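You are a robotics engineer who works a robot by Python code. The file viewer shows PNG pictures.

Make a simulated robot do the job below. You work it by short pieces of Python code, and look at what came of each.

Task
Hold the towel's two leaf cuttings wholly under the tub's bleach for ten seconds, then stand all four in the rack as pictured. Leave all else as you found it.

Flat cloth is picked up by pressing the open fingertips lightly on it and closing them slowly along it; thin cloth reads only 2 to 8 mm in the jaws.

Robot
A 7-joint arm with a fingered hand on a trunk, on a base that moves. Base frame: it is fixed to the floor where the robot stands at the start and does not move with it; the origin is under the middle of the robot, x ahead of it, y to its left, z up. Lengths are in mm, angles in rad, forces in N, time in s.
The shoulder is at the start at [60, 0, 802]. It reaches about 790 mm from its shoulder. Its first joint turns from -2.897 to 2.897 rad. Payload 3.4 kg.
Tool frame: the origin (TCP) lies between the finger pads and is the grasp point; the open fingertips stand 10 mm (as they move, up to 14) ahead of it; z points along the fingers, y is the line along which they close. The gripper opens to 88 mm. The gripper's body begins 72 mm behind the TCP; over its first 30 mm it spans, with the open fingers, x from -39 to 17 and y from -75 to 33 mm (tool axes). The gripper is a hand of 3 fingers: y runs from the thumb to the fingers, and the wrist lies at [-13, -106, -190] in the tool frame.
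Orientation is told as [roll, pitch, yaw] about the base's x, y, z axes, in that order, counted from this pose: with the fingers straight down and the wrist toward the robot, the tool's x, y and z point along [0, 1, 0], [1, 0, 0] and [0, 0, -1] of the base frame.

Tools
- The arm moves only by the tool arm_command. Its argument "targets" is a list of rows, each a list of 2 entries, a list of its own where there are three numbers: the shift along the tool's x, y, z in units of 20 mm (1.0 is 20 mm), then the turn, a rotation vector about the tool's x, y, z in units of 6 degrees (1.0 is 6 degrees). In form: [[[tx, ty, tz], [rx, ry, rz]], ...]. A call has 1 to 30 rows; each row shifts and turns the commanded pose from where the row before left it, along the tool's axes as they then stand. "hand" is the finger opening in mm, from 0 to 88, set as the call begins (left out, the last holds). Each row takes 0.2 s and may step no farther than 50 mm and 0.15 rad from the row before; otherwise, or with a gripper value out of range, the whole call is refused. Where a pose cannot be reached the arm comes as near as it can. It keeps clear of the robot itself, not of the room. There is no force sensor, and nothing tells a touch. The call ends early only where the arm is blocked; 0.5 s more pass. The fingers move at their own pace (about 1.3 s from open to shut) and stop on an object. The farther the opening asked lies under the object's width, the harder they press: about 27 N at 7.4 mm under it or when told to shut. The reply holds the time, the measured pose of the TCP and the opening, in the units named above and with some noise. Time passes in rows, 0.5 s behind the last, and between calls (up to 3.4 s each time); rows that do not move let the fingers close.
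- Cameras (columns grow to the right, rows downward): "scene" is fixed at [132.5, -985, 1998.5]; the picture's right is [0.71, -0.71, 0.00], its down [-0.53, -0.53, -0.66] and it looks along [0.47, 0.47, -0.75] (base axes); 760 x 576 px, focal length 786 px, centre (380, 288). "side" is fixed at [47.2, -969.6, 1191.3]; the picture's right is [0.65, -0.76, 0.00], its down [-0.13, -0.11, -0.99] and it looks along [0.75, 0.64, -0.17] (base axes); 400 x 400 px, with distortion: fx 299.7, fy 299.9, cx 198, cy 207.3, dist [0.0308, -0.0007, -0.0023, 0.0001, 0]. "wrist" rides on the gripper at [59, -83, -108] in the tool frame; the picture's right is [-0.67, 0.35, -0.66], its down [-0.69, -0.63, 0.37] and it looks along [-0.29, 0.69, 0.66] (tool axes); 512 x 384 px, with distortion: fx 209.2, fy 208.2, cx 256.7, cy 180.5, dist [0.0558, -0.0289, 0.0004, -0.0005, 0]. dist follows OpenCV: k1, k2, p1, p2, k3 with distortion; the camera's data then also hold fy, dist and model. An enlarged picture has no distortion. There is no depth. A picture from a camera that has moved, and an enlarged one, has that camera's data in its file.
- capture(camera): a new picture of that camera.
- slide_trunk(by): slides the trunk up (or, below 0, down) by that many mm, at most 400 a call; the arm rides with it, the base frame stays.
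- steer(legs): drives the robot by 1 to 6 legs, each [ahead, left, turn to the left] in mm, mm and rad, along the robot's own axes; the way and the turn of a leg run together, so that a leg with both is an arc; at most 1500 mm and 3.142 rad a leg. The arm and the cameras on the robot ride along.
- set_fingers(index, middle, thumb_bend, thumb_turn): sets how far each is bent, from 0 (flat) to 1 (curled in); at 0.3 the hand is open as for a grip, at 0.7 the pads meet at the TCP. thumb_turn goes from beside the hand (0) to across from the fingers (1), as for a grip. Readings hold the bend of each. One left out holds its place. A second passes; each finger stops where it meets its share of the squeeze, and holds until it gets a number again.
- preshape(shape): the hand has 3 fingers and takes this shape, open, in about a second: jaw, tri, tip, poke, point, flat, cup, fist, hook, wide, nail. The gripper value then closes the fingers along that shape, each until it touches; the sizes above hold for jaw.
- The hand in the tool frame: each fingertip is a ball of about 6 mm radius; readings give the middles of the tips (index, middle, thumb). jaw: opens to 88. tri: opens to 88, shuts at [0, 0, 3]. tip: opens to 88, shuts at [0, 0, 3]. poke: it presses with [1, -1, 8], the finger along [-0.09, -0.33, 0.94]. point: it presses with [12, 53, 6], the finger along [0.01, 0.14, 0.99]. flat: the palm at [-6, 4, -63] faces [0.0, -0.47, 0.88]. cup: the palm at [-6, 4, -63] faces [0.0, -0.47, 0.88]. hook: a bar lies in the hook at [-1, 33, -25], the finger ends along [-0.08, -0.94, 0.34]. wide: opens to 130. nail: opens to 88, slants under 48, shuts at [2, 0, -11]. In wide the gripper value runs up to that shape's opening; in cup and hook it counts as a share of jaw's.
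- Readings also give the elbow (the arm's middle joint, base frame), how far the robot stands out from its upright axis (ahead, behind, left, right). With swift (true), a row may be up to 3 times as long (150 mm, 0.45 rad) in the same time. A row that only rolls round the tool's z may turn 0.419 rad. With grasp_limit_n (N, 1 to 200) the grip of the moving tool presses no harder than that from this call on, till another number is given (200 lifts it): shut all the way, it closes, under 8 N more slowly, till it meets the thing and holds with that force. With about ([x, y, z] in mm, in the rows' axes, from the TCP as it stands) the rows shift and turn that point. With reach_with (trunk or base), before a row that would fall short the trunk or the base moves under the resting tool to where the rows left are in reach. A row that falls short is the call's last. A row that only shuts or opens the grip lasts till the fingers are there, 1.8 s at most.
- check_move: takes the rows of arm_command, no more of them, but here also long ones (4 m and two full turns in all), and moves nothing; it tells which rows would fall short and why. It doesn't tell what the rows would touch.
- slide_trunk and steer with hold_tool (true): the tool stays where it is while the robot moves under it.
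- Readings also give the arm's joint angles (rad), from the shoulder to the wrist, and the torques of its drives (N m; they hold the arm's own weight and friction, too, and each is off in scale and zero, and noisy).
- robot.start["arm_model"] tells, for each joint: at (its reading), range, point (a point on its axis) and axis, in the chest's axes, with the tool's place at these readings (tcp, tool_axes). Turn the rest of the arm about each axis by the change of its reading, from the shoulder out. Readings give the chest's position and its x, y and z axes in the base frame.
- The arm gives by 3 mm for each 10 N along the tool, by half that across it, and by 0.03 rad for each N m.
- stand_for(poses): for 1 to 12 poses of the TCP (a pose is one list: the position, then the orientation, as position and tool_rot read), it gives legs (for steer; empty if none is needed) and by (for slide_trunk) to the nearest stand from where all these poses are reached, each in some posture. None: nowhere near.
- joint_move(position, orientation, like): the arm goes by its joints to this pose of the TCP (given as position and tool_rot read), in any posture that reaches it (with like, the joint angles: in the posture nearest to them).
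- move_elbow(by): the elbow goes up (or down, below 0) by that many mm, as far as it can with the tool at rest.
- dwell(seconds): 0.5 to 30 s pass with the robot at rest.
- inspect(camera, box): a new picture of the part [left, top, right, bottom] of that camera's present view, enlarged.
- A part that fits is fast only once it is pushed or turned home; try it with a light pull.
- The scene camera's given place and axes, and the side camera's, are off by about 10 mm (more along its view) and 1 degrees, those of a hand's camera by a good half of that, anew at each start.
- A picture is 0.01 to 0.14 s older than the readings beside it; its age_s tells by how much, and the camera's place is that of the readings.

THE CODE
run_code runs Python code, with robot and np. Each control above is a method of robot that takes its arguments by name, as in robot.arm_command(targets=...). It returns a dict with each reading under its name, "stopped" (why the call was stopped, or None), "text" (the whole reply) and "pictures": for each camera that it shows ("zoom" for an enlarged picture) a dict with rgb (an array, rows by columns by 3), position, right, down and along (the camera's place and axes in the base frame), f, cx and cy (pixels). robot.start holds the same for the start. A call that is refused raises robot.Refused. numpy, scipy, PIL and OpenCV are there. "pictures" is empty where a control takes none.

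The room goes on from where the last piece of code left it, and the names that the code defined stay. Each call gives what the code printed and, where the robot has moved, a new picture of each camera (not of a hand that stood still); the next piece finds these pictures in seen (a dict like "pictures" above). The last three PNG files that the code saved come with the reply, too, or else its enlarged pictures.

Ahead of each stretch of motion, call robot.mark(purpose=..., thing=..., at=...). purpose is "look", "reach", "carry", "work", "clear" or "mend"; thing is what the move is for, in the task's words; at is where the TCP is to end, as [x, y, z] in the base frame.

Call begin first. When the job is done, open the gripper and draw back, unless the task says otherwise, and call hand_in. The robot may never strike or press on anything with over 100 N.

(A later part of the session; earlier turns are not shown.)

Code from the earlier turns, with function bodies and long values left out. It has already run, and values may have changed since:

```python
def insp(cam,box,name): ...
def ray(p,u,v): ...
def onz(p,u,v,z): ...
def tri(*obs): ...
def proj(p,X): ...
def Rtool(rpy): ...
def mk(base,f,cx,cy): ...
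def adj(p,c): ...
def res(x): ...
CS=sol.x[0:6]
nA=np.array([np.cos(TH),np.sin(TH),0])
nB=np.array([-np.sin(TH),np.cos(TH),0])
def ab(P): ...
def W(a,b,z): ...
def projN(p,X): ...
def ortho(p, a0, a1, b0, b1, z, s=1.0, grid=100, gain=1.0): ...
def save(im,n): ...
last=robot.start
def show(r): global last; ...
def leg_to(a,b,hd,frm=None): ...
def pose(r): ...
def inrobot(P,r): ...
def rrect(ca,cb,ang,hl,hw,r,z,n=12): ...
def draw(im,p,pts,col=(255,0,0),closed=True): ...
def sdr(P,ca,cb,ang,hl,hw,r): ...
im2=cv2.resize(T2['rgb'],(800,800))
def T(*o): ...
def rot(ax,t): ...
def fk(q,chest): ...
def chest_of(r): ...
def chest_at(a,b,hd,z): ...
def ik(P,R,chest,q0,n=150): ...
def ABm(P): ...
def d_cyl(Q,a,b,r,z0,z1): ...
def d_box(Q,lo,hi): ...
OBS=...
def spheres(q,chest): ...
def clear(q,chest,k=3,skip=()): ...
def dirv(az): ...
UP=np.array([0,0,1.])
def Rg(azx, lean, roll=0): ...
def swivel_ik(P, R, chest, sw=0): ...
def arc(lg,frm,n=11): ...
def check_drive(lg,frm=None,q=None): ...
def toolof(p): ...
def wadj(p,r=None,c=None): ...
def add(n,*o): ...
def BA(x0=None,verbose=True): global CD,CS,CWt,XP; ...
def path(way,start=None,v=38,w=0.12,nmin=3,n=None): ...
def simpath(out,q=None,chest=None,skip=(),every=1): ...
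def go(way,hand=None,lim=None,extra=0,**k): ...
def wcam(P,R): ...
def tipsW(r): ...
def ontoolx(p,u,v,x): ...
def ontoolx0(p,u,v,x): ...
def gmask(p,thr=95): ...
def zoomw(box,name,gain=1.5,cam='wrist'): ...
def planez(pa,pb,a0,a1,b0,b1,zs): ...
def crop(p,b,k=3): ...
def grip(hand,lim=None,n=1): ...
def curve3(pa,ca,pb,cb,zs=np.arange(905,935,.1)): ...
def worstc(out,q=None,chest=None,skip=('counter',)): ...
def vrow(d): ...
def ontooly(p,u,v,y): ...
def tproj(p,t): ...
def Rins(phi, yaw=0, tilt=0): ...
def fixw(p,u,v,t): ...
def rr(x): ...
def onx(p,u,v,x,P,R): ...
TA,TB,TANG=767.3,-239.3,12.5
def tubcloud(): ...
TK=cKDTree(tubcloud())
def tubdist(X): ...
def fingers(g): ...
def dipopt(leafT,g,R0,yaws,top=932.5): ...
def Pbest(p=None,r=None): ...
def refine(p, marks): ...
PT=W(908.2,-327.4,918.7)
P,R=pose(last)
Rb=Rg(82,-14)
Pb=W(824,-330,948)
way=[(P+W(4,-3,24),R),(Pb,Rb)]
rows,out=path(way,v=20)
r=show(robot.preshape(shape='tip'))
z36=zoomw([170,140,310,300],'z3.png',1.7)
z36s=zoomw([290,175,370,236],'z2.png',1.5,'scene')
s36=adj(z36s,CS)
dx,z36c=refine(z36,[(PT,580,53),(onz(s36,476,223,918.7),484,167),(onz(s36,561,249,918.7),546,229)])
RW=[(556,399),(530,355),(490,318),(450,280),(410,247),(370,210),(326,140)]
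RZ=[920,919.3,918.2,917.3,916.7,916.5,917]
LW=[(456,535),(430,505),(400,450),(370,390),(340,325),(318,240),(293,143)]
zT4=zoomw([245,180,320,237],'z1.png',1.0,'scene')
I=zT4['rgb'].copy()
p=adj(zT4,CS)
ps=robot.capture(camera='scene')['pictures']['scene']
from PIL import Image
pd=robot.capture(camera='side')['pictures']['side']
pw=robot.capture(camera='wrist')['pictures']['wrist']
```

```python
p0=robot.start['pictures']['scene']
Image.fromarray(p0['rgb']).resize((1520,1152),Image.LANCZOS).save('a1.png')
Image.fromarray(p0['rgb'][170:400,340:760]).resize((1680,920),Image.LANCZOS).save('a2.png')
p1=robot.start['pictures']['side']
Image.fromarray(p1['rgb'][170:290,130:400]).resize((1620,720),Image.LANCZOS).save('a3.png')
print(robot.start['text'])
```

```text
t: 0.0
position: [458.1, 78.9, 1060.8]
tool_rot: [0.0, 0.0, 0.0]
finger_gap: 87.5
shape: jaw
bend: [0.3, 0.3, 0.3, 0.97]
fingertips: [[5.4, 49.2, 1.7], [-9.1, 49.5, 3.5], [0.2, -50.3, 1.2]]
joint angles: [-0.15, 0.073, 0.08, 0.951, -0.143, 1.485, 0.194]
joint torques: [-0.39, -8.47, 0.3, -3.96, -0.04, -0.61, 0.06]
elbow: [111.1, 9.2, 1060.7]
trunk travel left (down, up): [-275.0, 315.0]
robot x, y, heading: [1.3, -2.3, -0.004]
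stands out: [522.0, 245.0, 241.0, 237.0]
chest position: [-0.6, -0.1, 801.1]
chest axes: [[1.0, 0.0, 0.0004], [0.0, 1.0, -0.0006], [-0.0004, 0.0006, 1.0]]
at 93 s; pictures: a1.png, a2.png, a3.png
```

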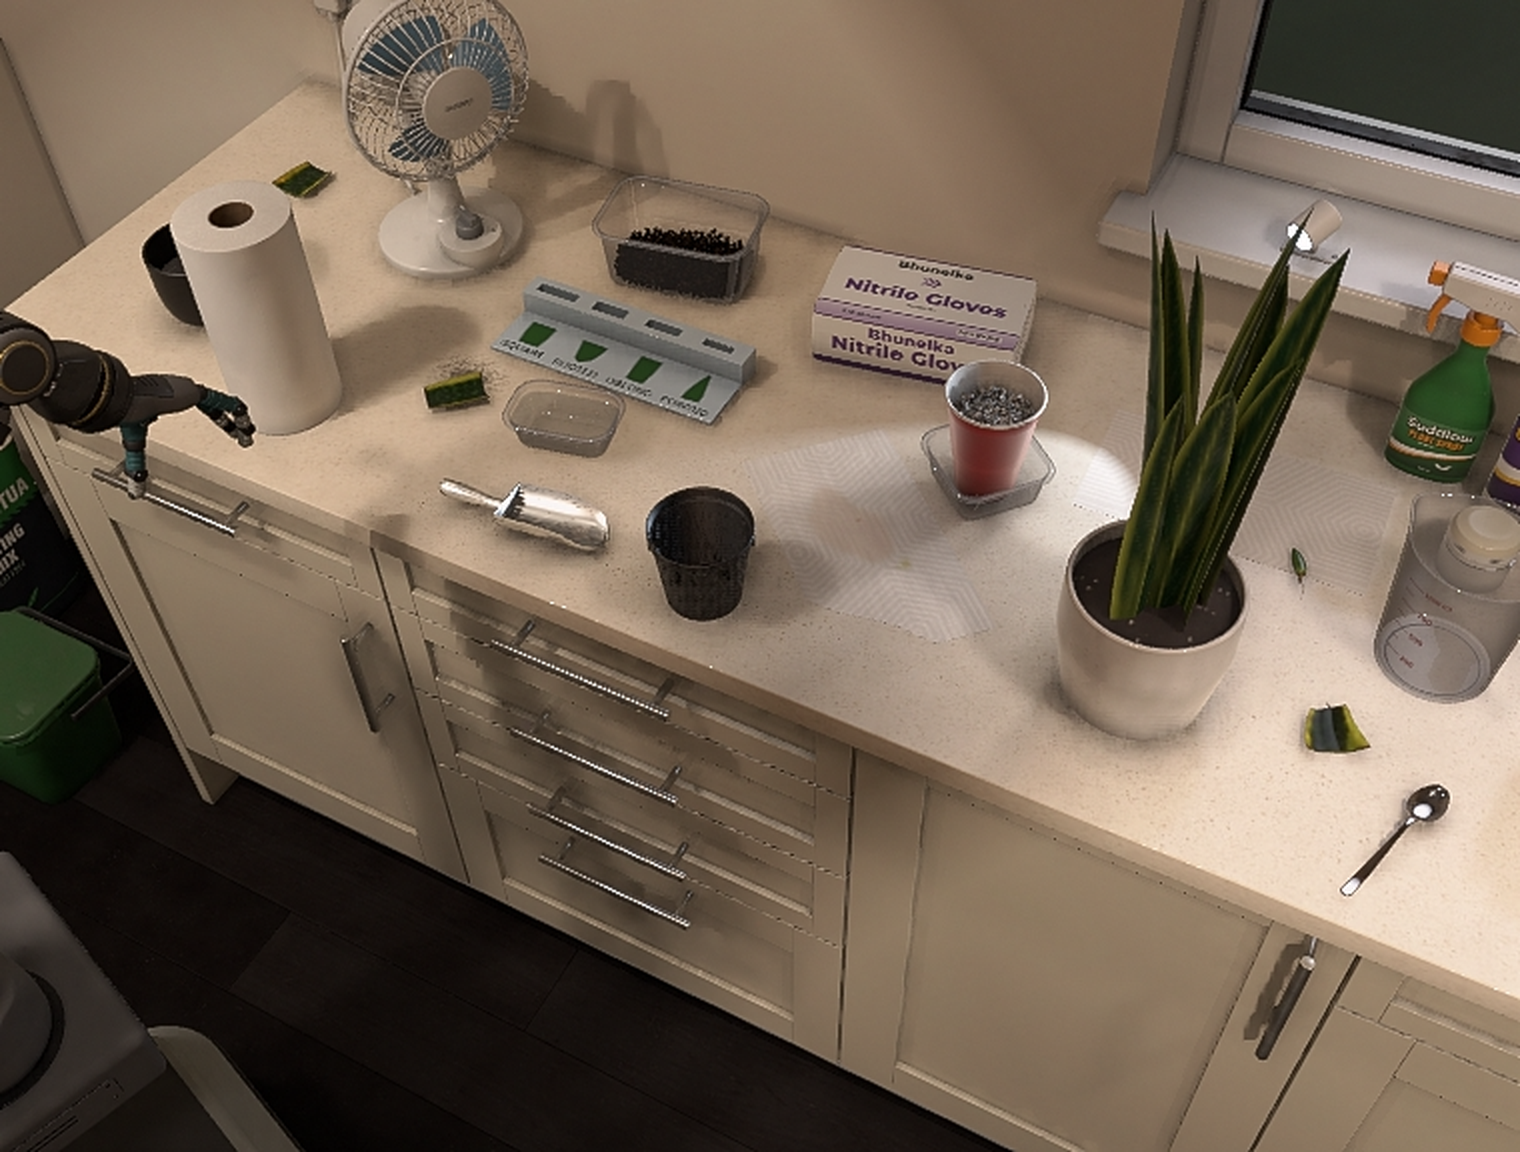

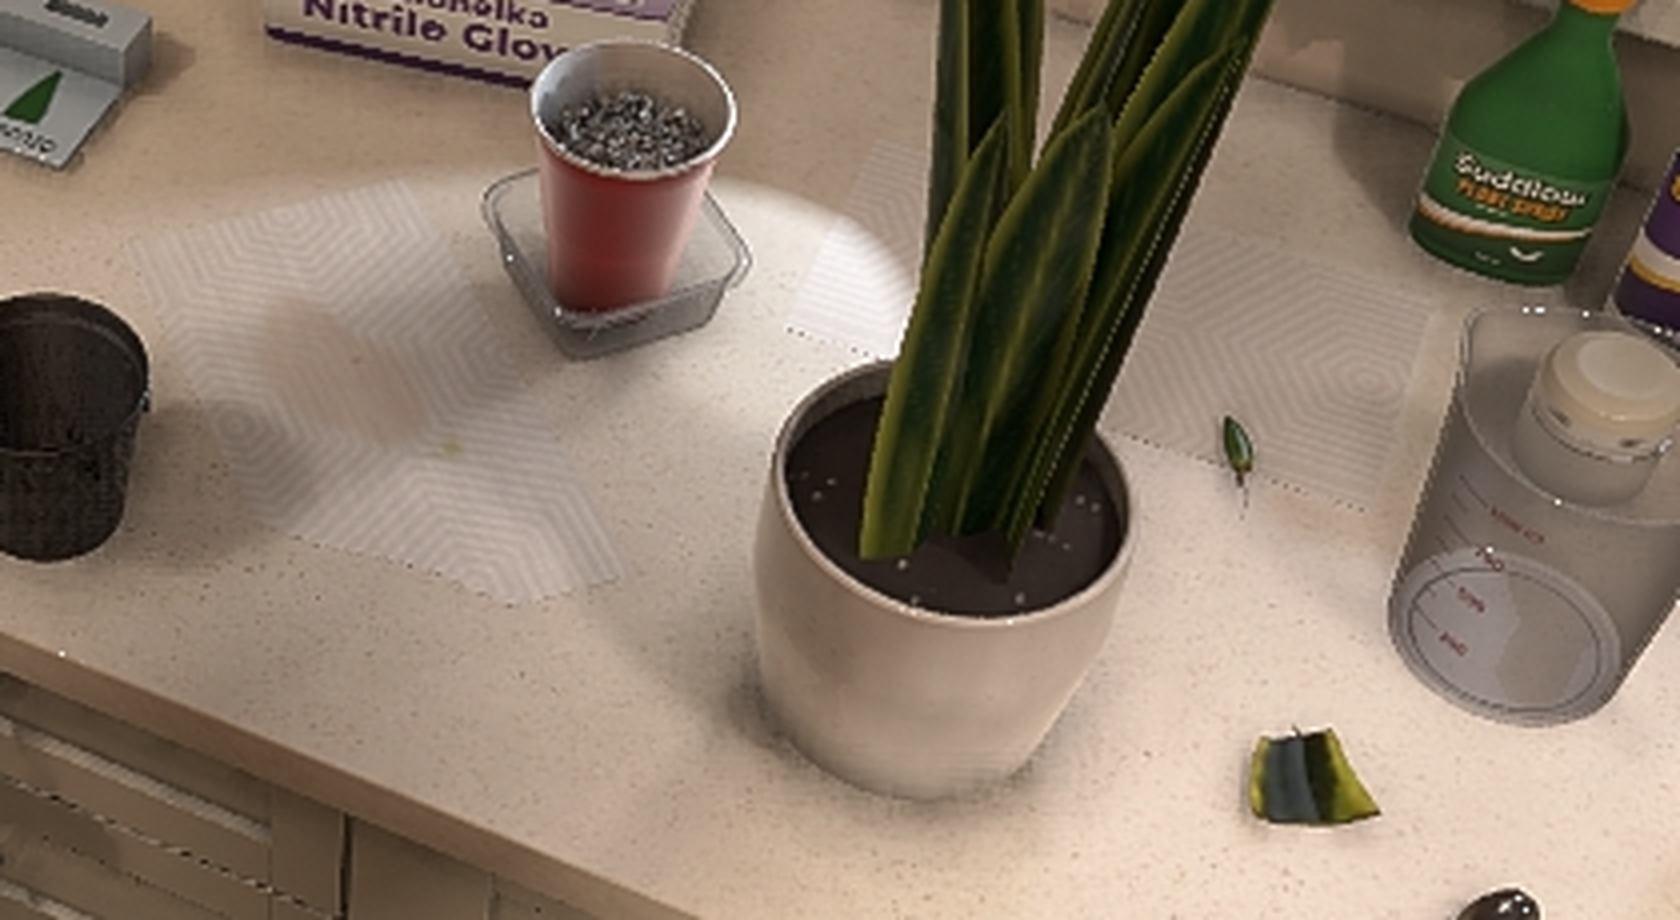

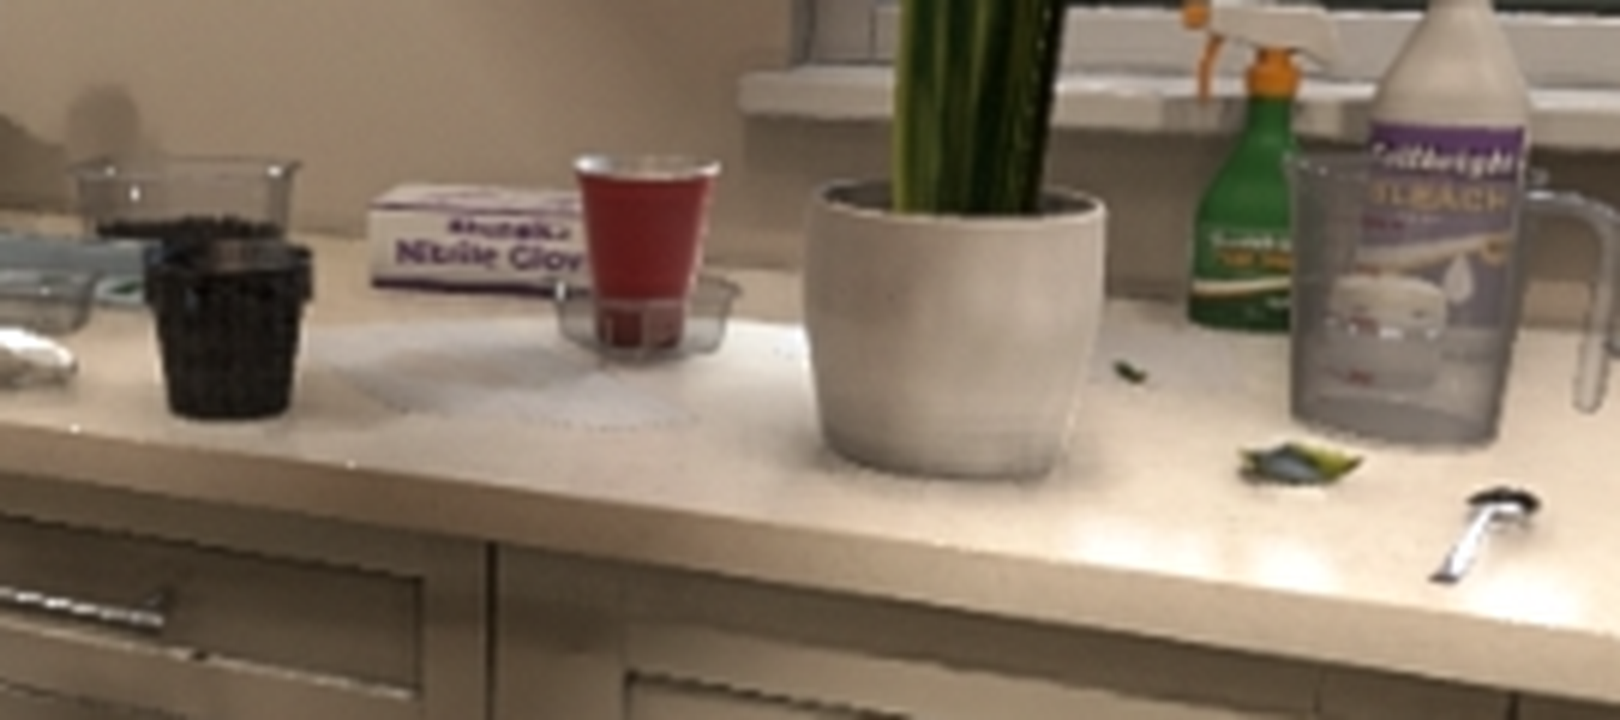

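```python
import inspect
names=['W','ab','ABm','dirv','Rg','Rins','rot','Rtool','pose','path','go','grip','show','simpath','worstc','clear','fk','ik','chest_of','chest_at','leg_to','check_drive','tipsW','Pbest','zoomw','wadj','adj','tri','T','onz','proj','ortho','save','toolof','ontoolx','ontooly','tproj','refine','draw','rrect','wcam','tubcloud','tubdist','fingers','dipopt']
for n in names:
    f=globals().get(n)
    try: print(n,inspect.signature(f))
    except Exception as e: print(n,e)
print(TA,TB,TANG)
print({k:np.round(ab(v),1).tolist() for k,v in XP.items()})
print(OBS)
F=fingers(33); print(type(F)); print(F)
```

```text
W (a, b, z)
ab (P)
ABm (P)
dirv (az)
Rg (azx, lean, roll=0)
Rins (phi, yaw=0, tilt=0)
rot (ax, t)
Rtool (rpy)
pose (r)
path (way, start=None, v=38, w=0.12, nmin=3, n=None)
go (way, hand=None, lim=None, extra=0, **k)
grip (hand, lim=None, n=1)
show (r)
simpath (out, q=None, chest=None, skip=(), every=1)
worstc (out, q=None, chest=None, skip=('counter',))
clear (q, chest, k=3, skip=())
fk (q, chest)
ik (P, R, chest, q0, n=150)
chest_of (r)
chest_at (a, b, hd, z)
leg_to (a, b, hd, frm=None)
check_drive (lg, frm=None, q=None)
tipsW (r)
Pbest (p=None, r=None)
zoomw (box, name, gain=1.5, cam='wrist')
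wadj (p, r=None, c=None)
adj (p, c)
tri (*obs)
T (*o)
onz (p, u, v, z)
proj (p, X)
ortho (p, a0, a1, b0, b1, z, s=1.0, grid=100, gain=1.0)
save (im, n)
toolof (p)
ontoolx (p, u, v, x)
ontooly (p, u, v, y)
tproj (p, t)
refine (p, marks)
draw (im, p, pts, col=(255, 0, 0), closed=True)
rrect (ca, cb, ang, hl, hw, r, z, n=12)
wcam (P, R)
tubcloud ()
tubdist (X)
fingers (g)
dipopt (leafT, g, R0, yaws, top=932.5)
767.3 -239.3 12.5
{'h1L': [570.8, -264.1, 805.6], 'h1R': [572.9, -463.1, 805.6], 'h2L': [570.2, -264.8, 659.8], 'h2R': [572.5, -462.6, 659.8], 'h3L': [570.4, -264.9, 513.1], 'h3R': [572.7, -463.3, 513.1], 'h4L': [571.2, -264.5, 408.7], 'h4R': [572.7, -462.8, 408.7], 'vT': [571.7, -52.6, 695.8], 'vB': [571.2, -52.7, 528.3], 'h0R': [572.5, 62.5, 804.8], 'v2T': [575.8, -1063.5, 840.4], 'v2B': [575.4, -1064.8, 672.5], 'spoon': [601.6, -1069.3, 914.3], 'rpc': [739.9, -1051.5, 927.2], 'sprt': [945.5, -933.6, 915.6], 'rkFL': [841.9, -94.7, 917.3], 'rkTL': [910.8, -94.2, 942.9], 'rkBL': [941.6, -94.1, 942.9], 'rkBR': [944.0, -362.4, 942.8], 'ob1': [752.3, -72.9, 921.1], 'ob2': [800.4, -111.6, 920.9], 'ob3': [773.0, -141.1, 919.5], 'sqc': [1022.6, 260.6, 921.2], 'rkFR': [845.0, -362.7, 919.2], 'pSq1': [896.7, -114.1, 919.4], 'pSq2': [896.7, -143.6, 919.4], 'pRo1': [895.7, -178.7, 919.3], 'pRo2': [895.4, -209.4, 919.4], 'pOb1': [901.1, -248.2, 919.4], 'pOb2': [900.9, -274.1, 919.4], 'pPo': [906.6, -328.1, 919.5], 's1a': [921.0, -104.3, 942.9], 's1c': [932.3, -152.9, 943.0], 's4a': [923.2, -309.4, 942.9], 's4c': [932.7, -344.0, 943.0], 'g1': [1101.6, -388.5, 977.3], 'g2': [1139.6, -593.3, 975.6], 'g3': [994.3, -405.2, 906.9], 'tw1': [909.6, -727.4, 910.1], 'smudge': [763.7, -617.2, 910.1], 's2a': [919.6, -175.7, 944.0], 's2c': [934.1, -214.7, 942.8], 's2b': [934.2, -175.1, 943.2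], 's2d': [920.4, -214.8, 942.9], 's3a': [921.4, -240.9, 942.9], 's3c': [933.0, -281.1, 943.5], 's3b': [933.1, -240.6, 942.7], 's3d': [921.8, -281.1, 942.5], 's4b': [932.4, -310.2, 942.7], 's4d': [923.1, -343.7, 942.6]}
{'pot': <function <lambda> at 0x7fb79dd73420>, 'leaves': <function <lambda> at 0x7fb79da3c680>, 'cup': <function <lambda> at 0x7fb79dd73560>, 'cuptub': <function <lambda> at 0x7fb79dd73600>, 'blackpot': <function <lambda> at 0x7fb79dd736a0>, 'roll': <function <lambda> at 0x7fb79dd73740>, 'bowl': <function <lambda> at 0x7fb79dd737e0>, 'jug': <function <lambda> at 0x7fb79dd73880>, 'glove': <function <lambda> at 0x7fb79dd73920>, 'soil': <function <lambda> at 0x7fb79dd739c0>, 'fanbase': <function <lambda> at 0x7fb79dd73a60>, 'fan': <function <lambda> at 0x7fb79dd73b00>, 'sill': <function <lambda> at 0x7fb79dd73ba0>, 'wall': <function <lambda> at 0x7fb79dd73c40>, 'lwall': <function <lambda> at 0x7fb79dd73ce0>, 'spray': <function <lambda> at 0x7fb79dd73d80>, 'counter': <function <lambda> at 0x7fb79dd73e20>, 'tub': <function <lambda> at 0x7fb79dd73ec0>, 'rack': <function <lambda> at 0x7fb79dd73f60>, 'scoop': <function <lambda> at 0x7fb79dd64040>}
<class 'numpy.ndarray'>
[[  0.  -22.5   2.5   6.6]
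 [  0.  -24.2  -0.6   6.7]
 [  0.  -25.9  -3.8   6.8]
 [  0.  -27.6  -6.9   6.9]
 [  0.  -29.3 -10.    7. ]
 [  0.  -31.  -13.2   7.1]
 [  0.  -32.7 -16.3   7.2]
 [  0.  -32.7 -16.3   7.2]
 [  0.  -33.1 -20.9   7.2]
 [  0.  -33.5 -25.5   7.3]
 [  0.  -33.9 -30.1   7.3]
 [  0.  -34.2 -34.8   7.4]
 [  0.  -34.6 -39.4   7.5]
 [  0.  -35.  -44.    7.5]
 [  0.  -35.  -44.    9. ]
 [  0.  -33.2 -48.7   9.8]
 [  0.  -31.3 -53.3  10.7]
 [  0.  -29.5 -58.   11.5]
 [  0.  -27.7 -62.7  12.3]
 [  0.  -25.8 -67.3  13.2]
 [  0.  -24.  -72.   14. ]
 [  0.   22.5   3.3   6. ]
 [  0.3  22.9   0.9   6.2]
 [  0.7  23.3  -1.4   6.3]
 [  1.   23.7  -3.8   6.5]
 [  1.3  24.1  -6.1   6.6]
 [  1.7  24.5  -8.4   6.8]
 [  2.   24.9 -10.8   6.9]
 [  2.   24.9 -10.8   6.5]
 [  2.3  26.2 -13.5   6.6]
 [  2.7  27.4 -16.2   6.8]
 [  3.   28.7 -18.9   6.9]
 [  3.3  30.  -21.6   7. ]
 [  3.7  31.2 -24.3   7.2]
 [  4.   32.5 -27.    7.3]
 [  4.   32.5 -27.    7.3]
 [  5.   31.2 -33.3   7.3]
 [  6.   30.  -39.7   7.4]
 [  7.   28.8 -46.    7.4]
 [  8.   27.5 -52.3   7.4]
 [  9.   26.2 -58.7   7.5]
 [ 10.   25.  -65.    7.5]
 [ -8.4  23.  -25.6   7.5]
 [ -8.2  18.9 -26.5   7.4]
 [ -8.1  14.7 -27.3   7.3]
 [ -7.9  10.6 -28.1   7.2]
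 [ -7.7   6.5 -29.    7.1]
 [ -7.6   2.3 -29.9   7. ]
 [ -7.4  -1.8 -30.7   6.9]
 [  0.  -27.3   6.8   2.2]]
at 93 s; pictures: none, as the robot has not moved
```

```python
pz=zoomw([170,130,300,300],'z1.png',2.2)
sz=zoomw([235,170,375,245],'z2.png',1.3,cam='scene')
print(pz['rgb'].shape, sz['rgb'].shape, pz['f'], sz['f'])
```

```text
(768, 1024, 3) (576, 760, 3) 952.2 4266.5
at 93 s; pictures: z1.png, z2.png
```

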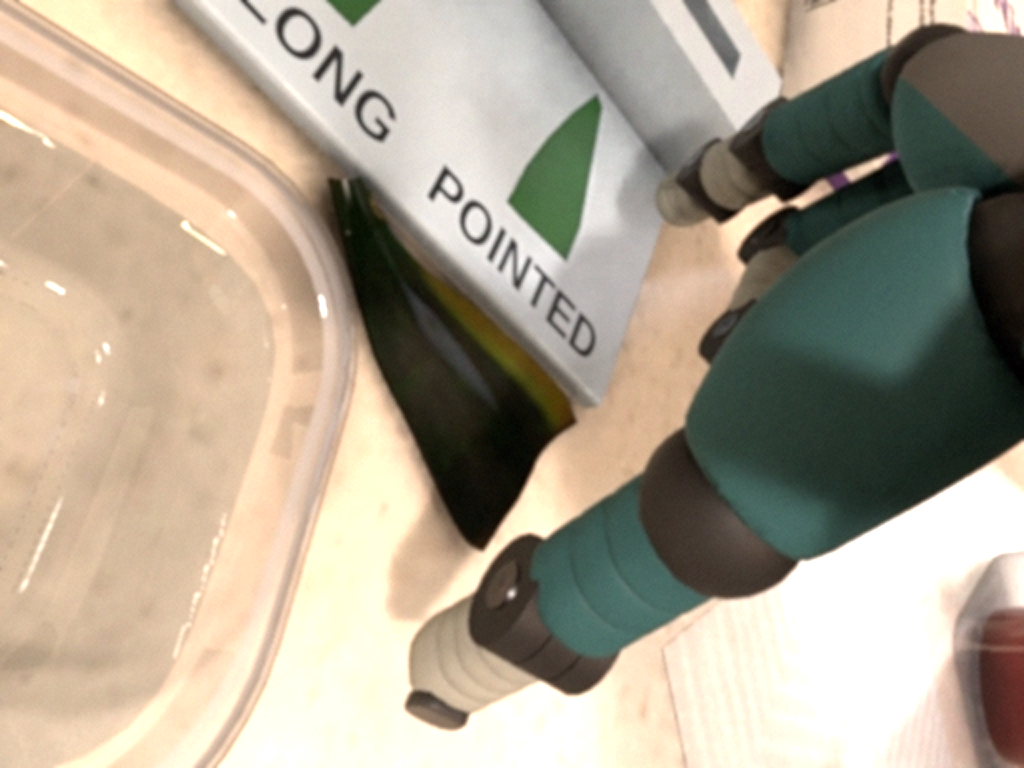

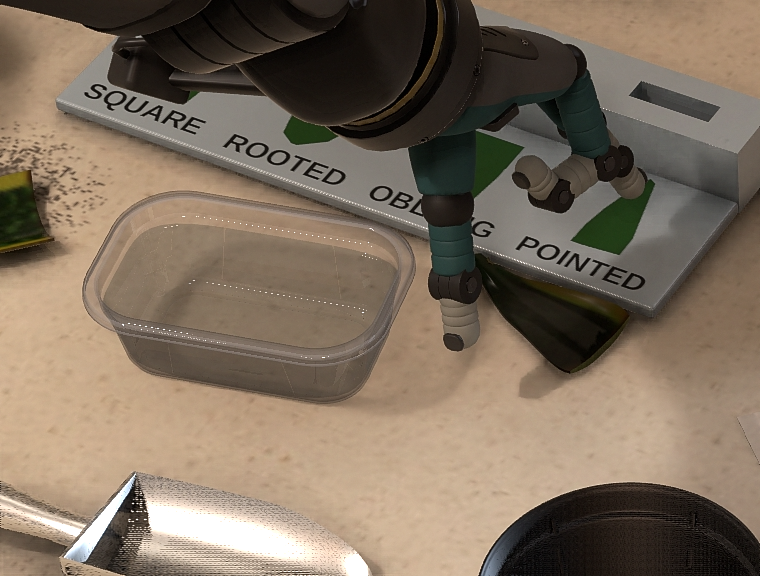

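```python
TA,TB=766.3,-237.2
TK_old=TK
try:
    print(type(TK))
except Exception as e: print(e)
cs=adj(sz,CS)
im=Image.fromarray(np.clip(sz['rgb']*1.3,0,255).astype(np.uint8))
r=rrect(TA,TB,TANG,58.5,39,26,946)
print(np.round(ABm(np.array(r))[::6],1))
out=draw(im,cs,r,(255,0,0))
print(type(out))
(out if out is not None else im).save('a1.png')
pw2=zoomw([0,0,330,384],'z1.png',1.6)
cw=wadj(pw2)
im2=Image.fromarray(np.clip(pw2['rgb']*1.6,0,255).astype(np.uint8))
o2=draw(im2,cw,r,(255,0,0))
o2=o2 if o2 is not None else im2
o3=draw(o2,cw,[XP['rkFR'],XP['rkFL']],(0,0,255),False); o2=o3 if o3 is not None else o2
o3=draw(o2,cw,[XP[k] for k in ('s4a','s4b','s4c','s4d')],(0,0,255)); o2=o3 if o3 is not None else o2
o2.save('a2.png')
```

```text
<class 'scipy.spatial._ckdtree.cKDTree'>
[[ 797.3 -197.   946. ]
 [ 784.3 -179.8  946. ]
 [ 740.9 -182.9  946. ]
 [ 723.7 -195.9  946. ]
 [ 735.3 -277.4  946. ]
 [ 748.3 -294.6  946. ]
 [ 791.7 -291.5  946. ]
 [ 808.9 -278.5  946. ]]
Traceback (most recent call last):
  File "code98", line 11, in <module>
    out=draw(im,cs,r,(255,0,0))
  File "code17", line 12, in draw
    u,v=projN(p,pts); cv2.polylines(im,[np.round(np.c_[u-.5,v-.5]*16).astype(np.int32)],closed,col,1,cv2.LINE_AA,4)
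                      ~~~~~~~~~~~~~^^^^^^^^^^^^^^^^^^^^^^^^^^^^^^^^^^^^^^^^^^^^^^^^^^^^^^^^^^^^^^^^^^^^^^^^^^^^^^^^
cv2.error: OpenCV(4.12.0) :-1: error: (-5:Bad argument) in function 'polylines'
> Overload resolution failed:
>  - img is not a numpy array, neither a scalar
>  - Expected Ptr<cv::UMat> for argument 'img'
at 93 s; pictures: none, as the robot has not moved
```

```python
def G(p,g): return np.ascontiguousarray(np.clip(p['rgb']*g,0,255).astype(np.uint8))
im=G(sz,1.3); draw(im,cs,r,(255,0,0)); Image.fromarray(im).save('a1.png')
pw2=zoomw([0,0,330,384],'z1.png',1.6); cw=wadj(pw2)
im2=G(pw2,1.6); draw(im2,cw,r,(255,0,0))
draw(im2,cw,np.array([XP['rkFR'],XP['rkFL']]),(0,0,255),False)
draw(im2,cw,np.array([XP[k] for k in ('s4a','s4b','s4c','s4d')]),(0,0,255))
LE=[(805,-349,913.8),(806.4,-341,913.8),(810.6,-330,913.8),(815.4,-319.6,913.8),(820.8,-308.7,913.8),(841,-286,916),(839.5,-312,917),(840,-345,919),(836.5,-356,919)]
draw(im2,cw,np.array([W(*x) for x in LE]),(0,255,0))
Image.fromarray(im2).save('a2.png')
```

```text
at 93 s; pictures: a1.png, z1.png, a2.png
```

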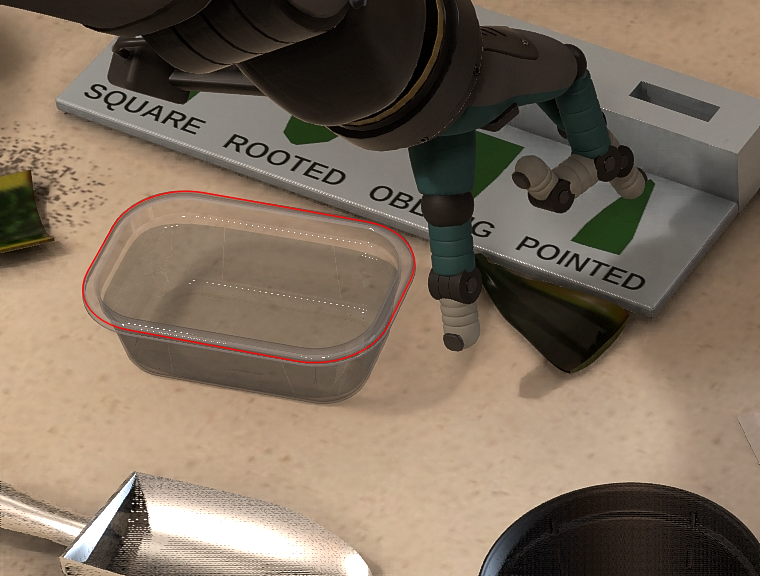

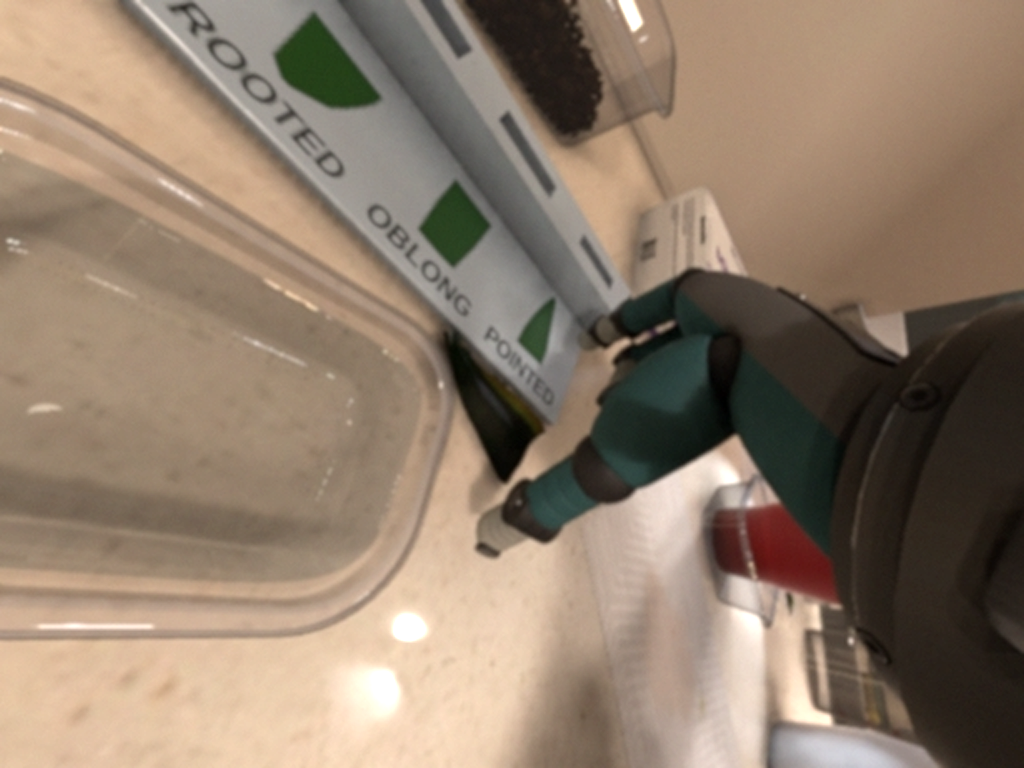

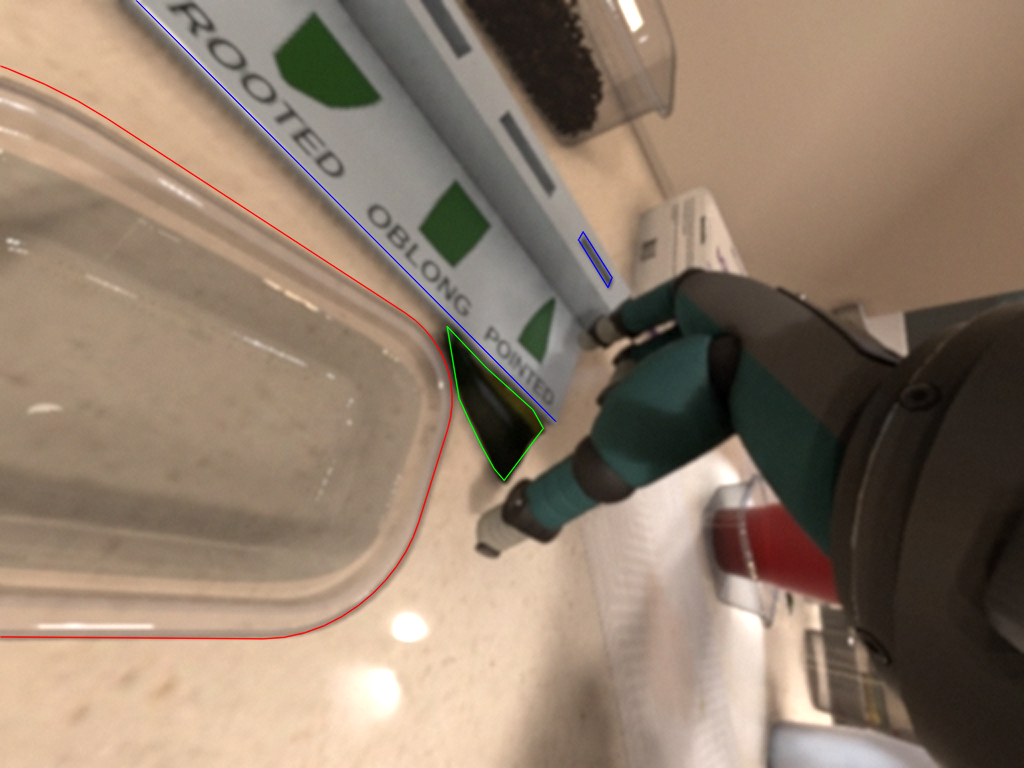

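```python
TK=__import__('scipy.spatial',fromlist=['cKDTree']).cKDTree(tubcloud())
Rp=Rg(85,-8)
robot.mark(purpose='reach',thing='pointed leaf cutting',at=list(W(820,-329.5,922.3)))
r=go([(W(820,-329.5,931),Rp)],hand=23,lim=4,n=6)
print(np.round(ABm(np.array(tipsW(last))),1))
pz=zoomw([170,110,320,300],'z1.png',2.2)
sz=zoomw([290,180,375,245],'z2.png',1.4,cam='scene')
```

```text
{'t': 94.4, 'stopped': None, 'position': [880.3, -64.7, 931.6], 'tool_rot': [-0.147, -0.005, 0.222], 'finger_gap': 23.5, 'joint angles': [0.375, 0.297, 0.145, 2.035, -0.415, 0.162, 0.185], 'robot x, y, heading': [361.7, -117.4, 0.318], 'stands out': [551.0, 280.0, 269.0, 273.0], 'trunk travel left (down, up)': [-544.0, 46.0]} ab [ 819.  -329.3  931.6] elbow [ 469.6 -258.4 1311.3]
miss [-1.   0.2  0.6] [-0.3 -0.4  0. ] tips [[-0.3, 17.6, 3.3], [-6.9, -3.4, -39.8], [0.3, -17.5, 2.0]] [0.59, 0.93, 0.6, 1.0]
[[ 836.4 -331.6  928.5]
 [ 815.3 -330.   972. ]
 [ 801.5 -327.8  929.5]]
at 94 s; pictures: scene, wrist, side, z1.png, z2.png
```

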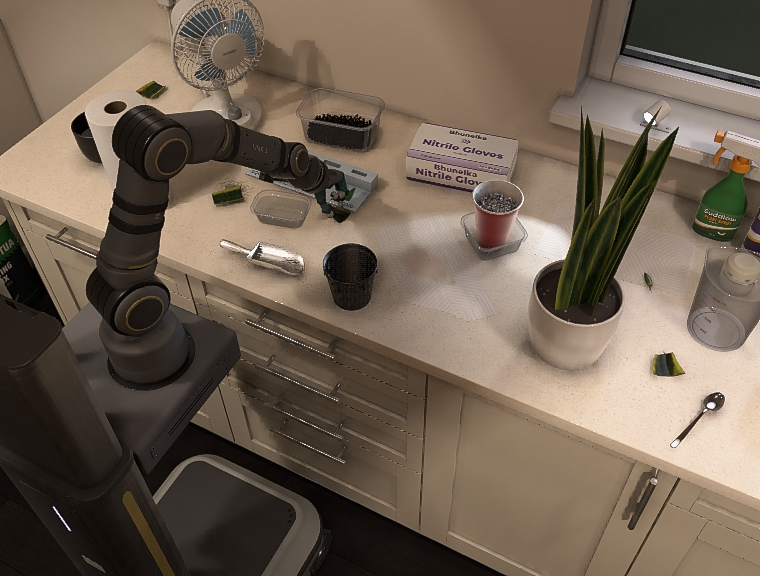

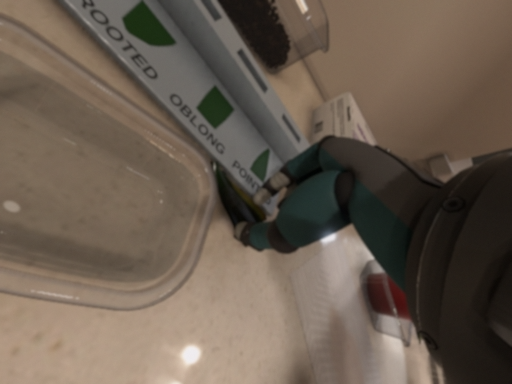

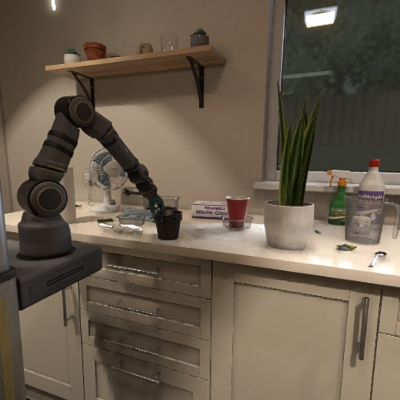

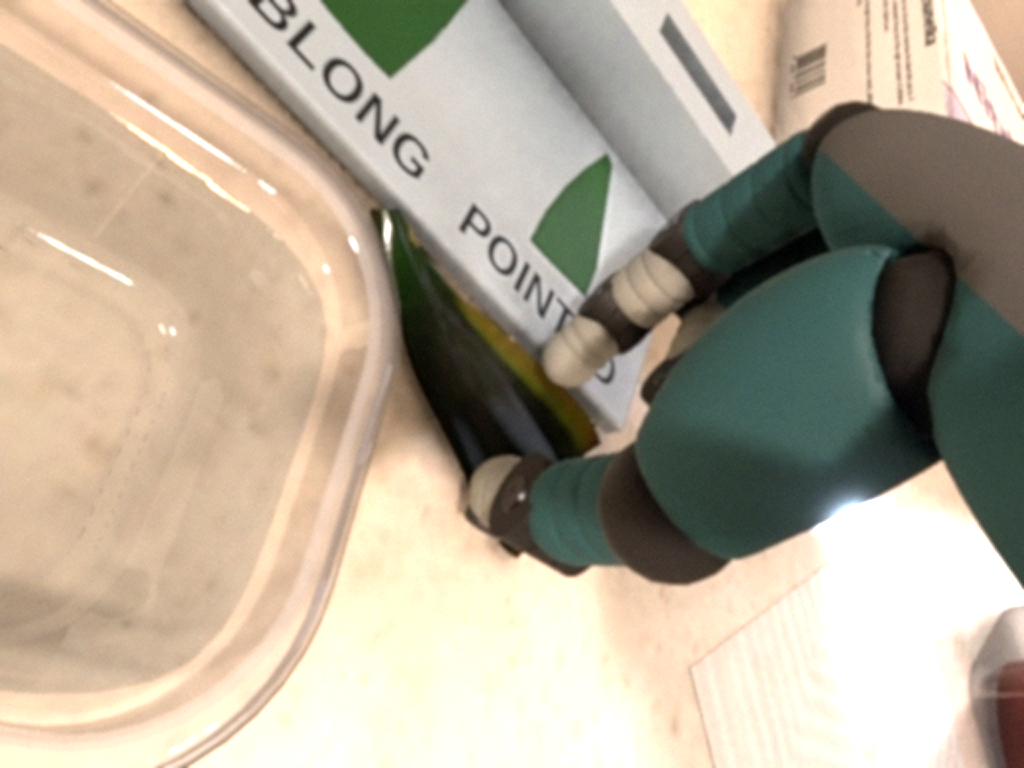

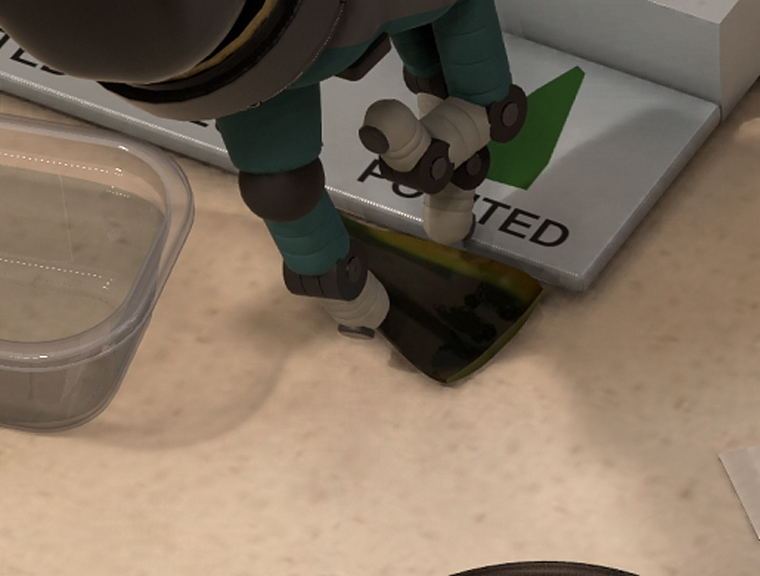

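```python
sh,cw=refine(pz,[(PT,607,154),(XP['rkFR'],619,424),(XP['s4a'],659,32),(XP['s4c'],736,117)])
print(sh)
print('index (wrist ray at y=17.6):',np.round(ontooly(pz,567,362,17.6),1))
cs=adj(sz,CS)
print('index tri',np.round(ab(tri((cw,567,362),(cs,446,222))[0] if isinstance(tri((cw,567,362),(cs,446,222)),tuple) else tri((cw,567,362),(cs,446,222))),1))
print(T((cw,567,362),(cs,446,222)))
print('base-right',T((cw,598,443),(cs,543,287)))
print('rkFR',T((cw,619,424),(cs,584,279)))
print('Pbest',np.round(ab(Pbest(pz)),1))
for u,v in [(470,300),(510,338),(575,400)]:
    print(np.round(ab(onz(cw,u,v,918)),1))
for u,v in [(410,360),(435,415),(460,460)]:
    print(np.round(ab(onz(cw,u,v,913.8)),1))
```

```text
shift [0.1 0.6 1.6] res [-0.   0.2  1.3  0.5 -0.5 -0.3 -0.6 -0.5]
[-0.1  0.6  1.6]
index (wrist ray at y=17.6): [-0.9 17.6  4.5]
index tri [ 836.6 -332.2  928.8]
(array([ 836.6, -332.2,  928.8]), [0.2, 0.2])
base-right (array([ 836.5, -357.1,  918.7]), [0.5, 0.5])
rkFR (array([ 845.9, -362.8,  916.9]), [0.3, 0.3])
Pbest [ 818.9 -329.6  931.4]
[ 838.6 -311.4  918. ]
[ 839.3 -324.1  918. ]
[ 840.5 -346.7  918. ]
[ 820.8 -308.2  913.8]
[ 815.5 -318.6  913.8]
[ 811.8 -328.1  913.8]
at 94 s; pictures: none, as the robot has not moved
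```

```python
Rq=Rg(85,-8,-3)
r=go([(W(819.8,-329.4,921.9),Rq)],start=(W(819.0,-329.4,931.5),pose(last)[1]),n=4)
print(np.round(ABm(np.array(tipsW(last))),1))
pz=zoomw([170,110,320,300],'z1.png',2.2)
sz=zoomw([290,180,375,245],'z2.png',1.4,cam='scene')
```

```text
{'t': 95.9, 'stopped': None, 'position': [880.4, -64.1, 922.8], 'tool_rot': [-0.135, -0.054, 0.223], 'finger_gap': 22.5, 'joint angles': [0.304, 0.307, 0.058, 2.079, -0.442, 0.051, 0.232], 'robot x, y, heading': [361.7, -117.4, 0.318], 'stands out': [550.0, 280.0, 269.0, 273.0], 'trunk travel left (down, up)': [-544.0, 46.0]} ab [ 819.2 -328.7  922.8] elbow [ 474.4 -255.1 1309.3]
miss [-0.6  0.7  0.9] [ 0.3 -0.   0.1] tips [[0.3, 16.0, 3.0], [-6.9, -3.4, -39.8], [0.3, -18.8, 2.0]] [0.61, 0.93, 0.59, 1.0]
[[ 835.3 -330.2  920.7]
 [ 813.6 -329.7  962.9]
 [ 800.6 -327.1  919.8]]
at 96 s; pictures: scene, wrist, side, z1.png, z2.png
```

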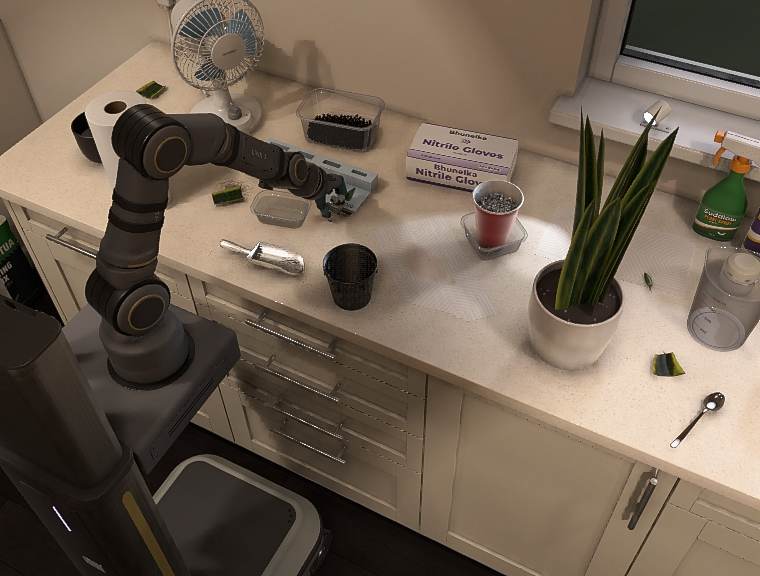

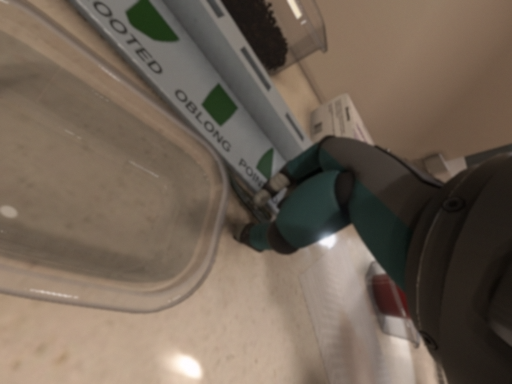

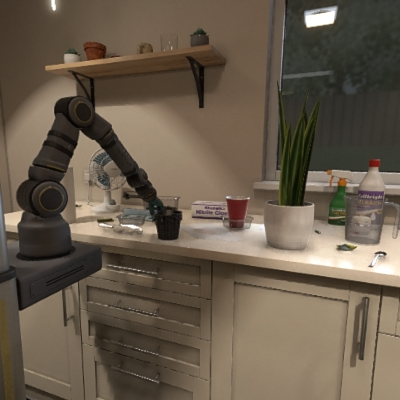

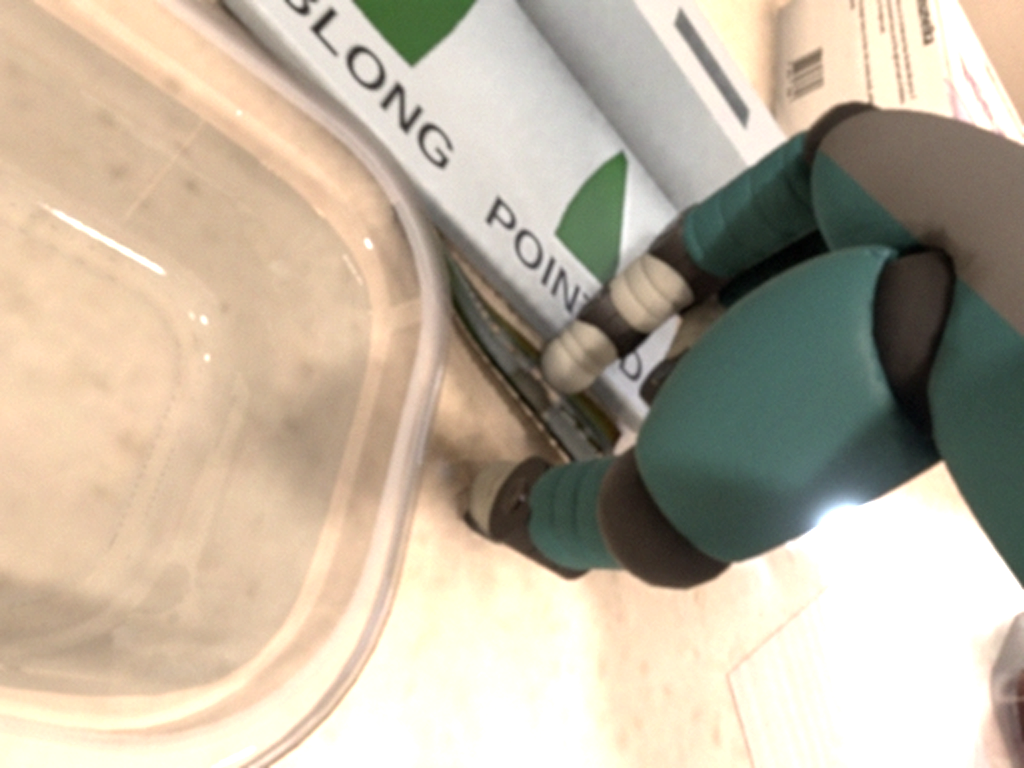

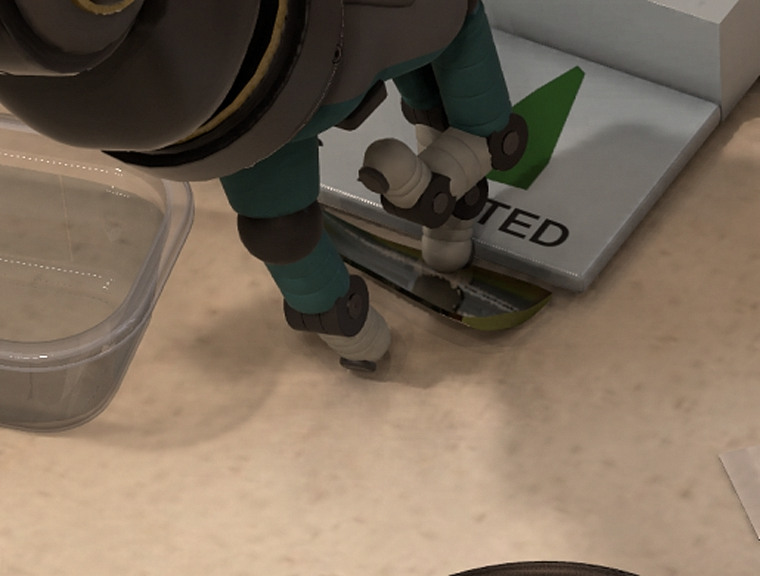

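```python
def rowsW(steps,R=None):
    # steps: list of (da,db,dz) shifts in the counter frame, tool orientation unchanged
    R=pose(last)[1] if R is None else R
    out=[]
    for s in steps:
        d=s[0]*nA+s[1]*nB+s[2]*UP
        out.append([list(R.T@d/20),[0,0,0]])
    return out
robot.mark(purpose='reach',thing='pointed leaf cutting',at=list(W(823.5,-329.4,928)))
steps=[(0.8,0,0)]*5+[(0,0,0.6)]*10+[(0,0,0)]*2
r=robot.arm_command(targets=rowsW(steps),hand=0,grasp_limit_n=4); show(r)
print(r['fingertips'],r['bend'])
print(np.round(ABm(np.array(tipsW(last))),1))
pz=zoomw([170,110,320,300],'z1.png',2.2)
sz=zoomw([290,180,375,245],'z2.png',1.4,cam='scene')
```

```text
{'t': 100.1, 'stopped': None, 'position': [885.0, -64.8, 926.3], 'tool_rot': [-0.134, -0.05, 0.22], 'finger_gap': 1.5, 'joint angles': [0.33, 0.307, 0.089, 2.056, -0.433, 0.079, 0.22], 'robot x, y, heading': [361.7, -117.4, 0.318], 'stands out': [549.0, 280.0, 269.0, 273.0], 'trunk travel left (down, up)': [-544.0, 46.0]} ab [ 823.4 -330.8  926.3] elbow [ 473.8 -254.7 1308.1]
[[1.7, 6.3, 4.4], [-7.0, -2.7, -46.2], [0.9, -8.2, 1.2]] [0.68, 0.98, 0.68, 1.0]
[[ 830.  -330.3  922. ]
 [ 818.3 -331.1  972.8]
 [ 815.4 -329.4  924.6]]
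at 100 s; pictures: scene, wrist, side, z1.png, z2.png
```

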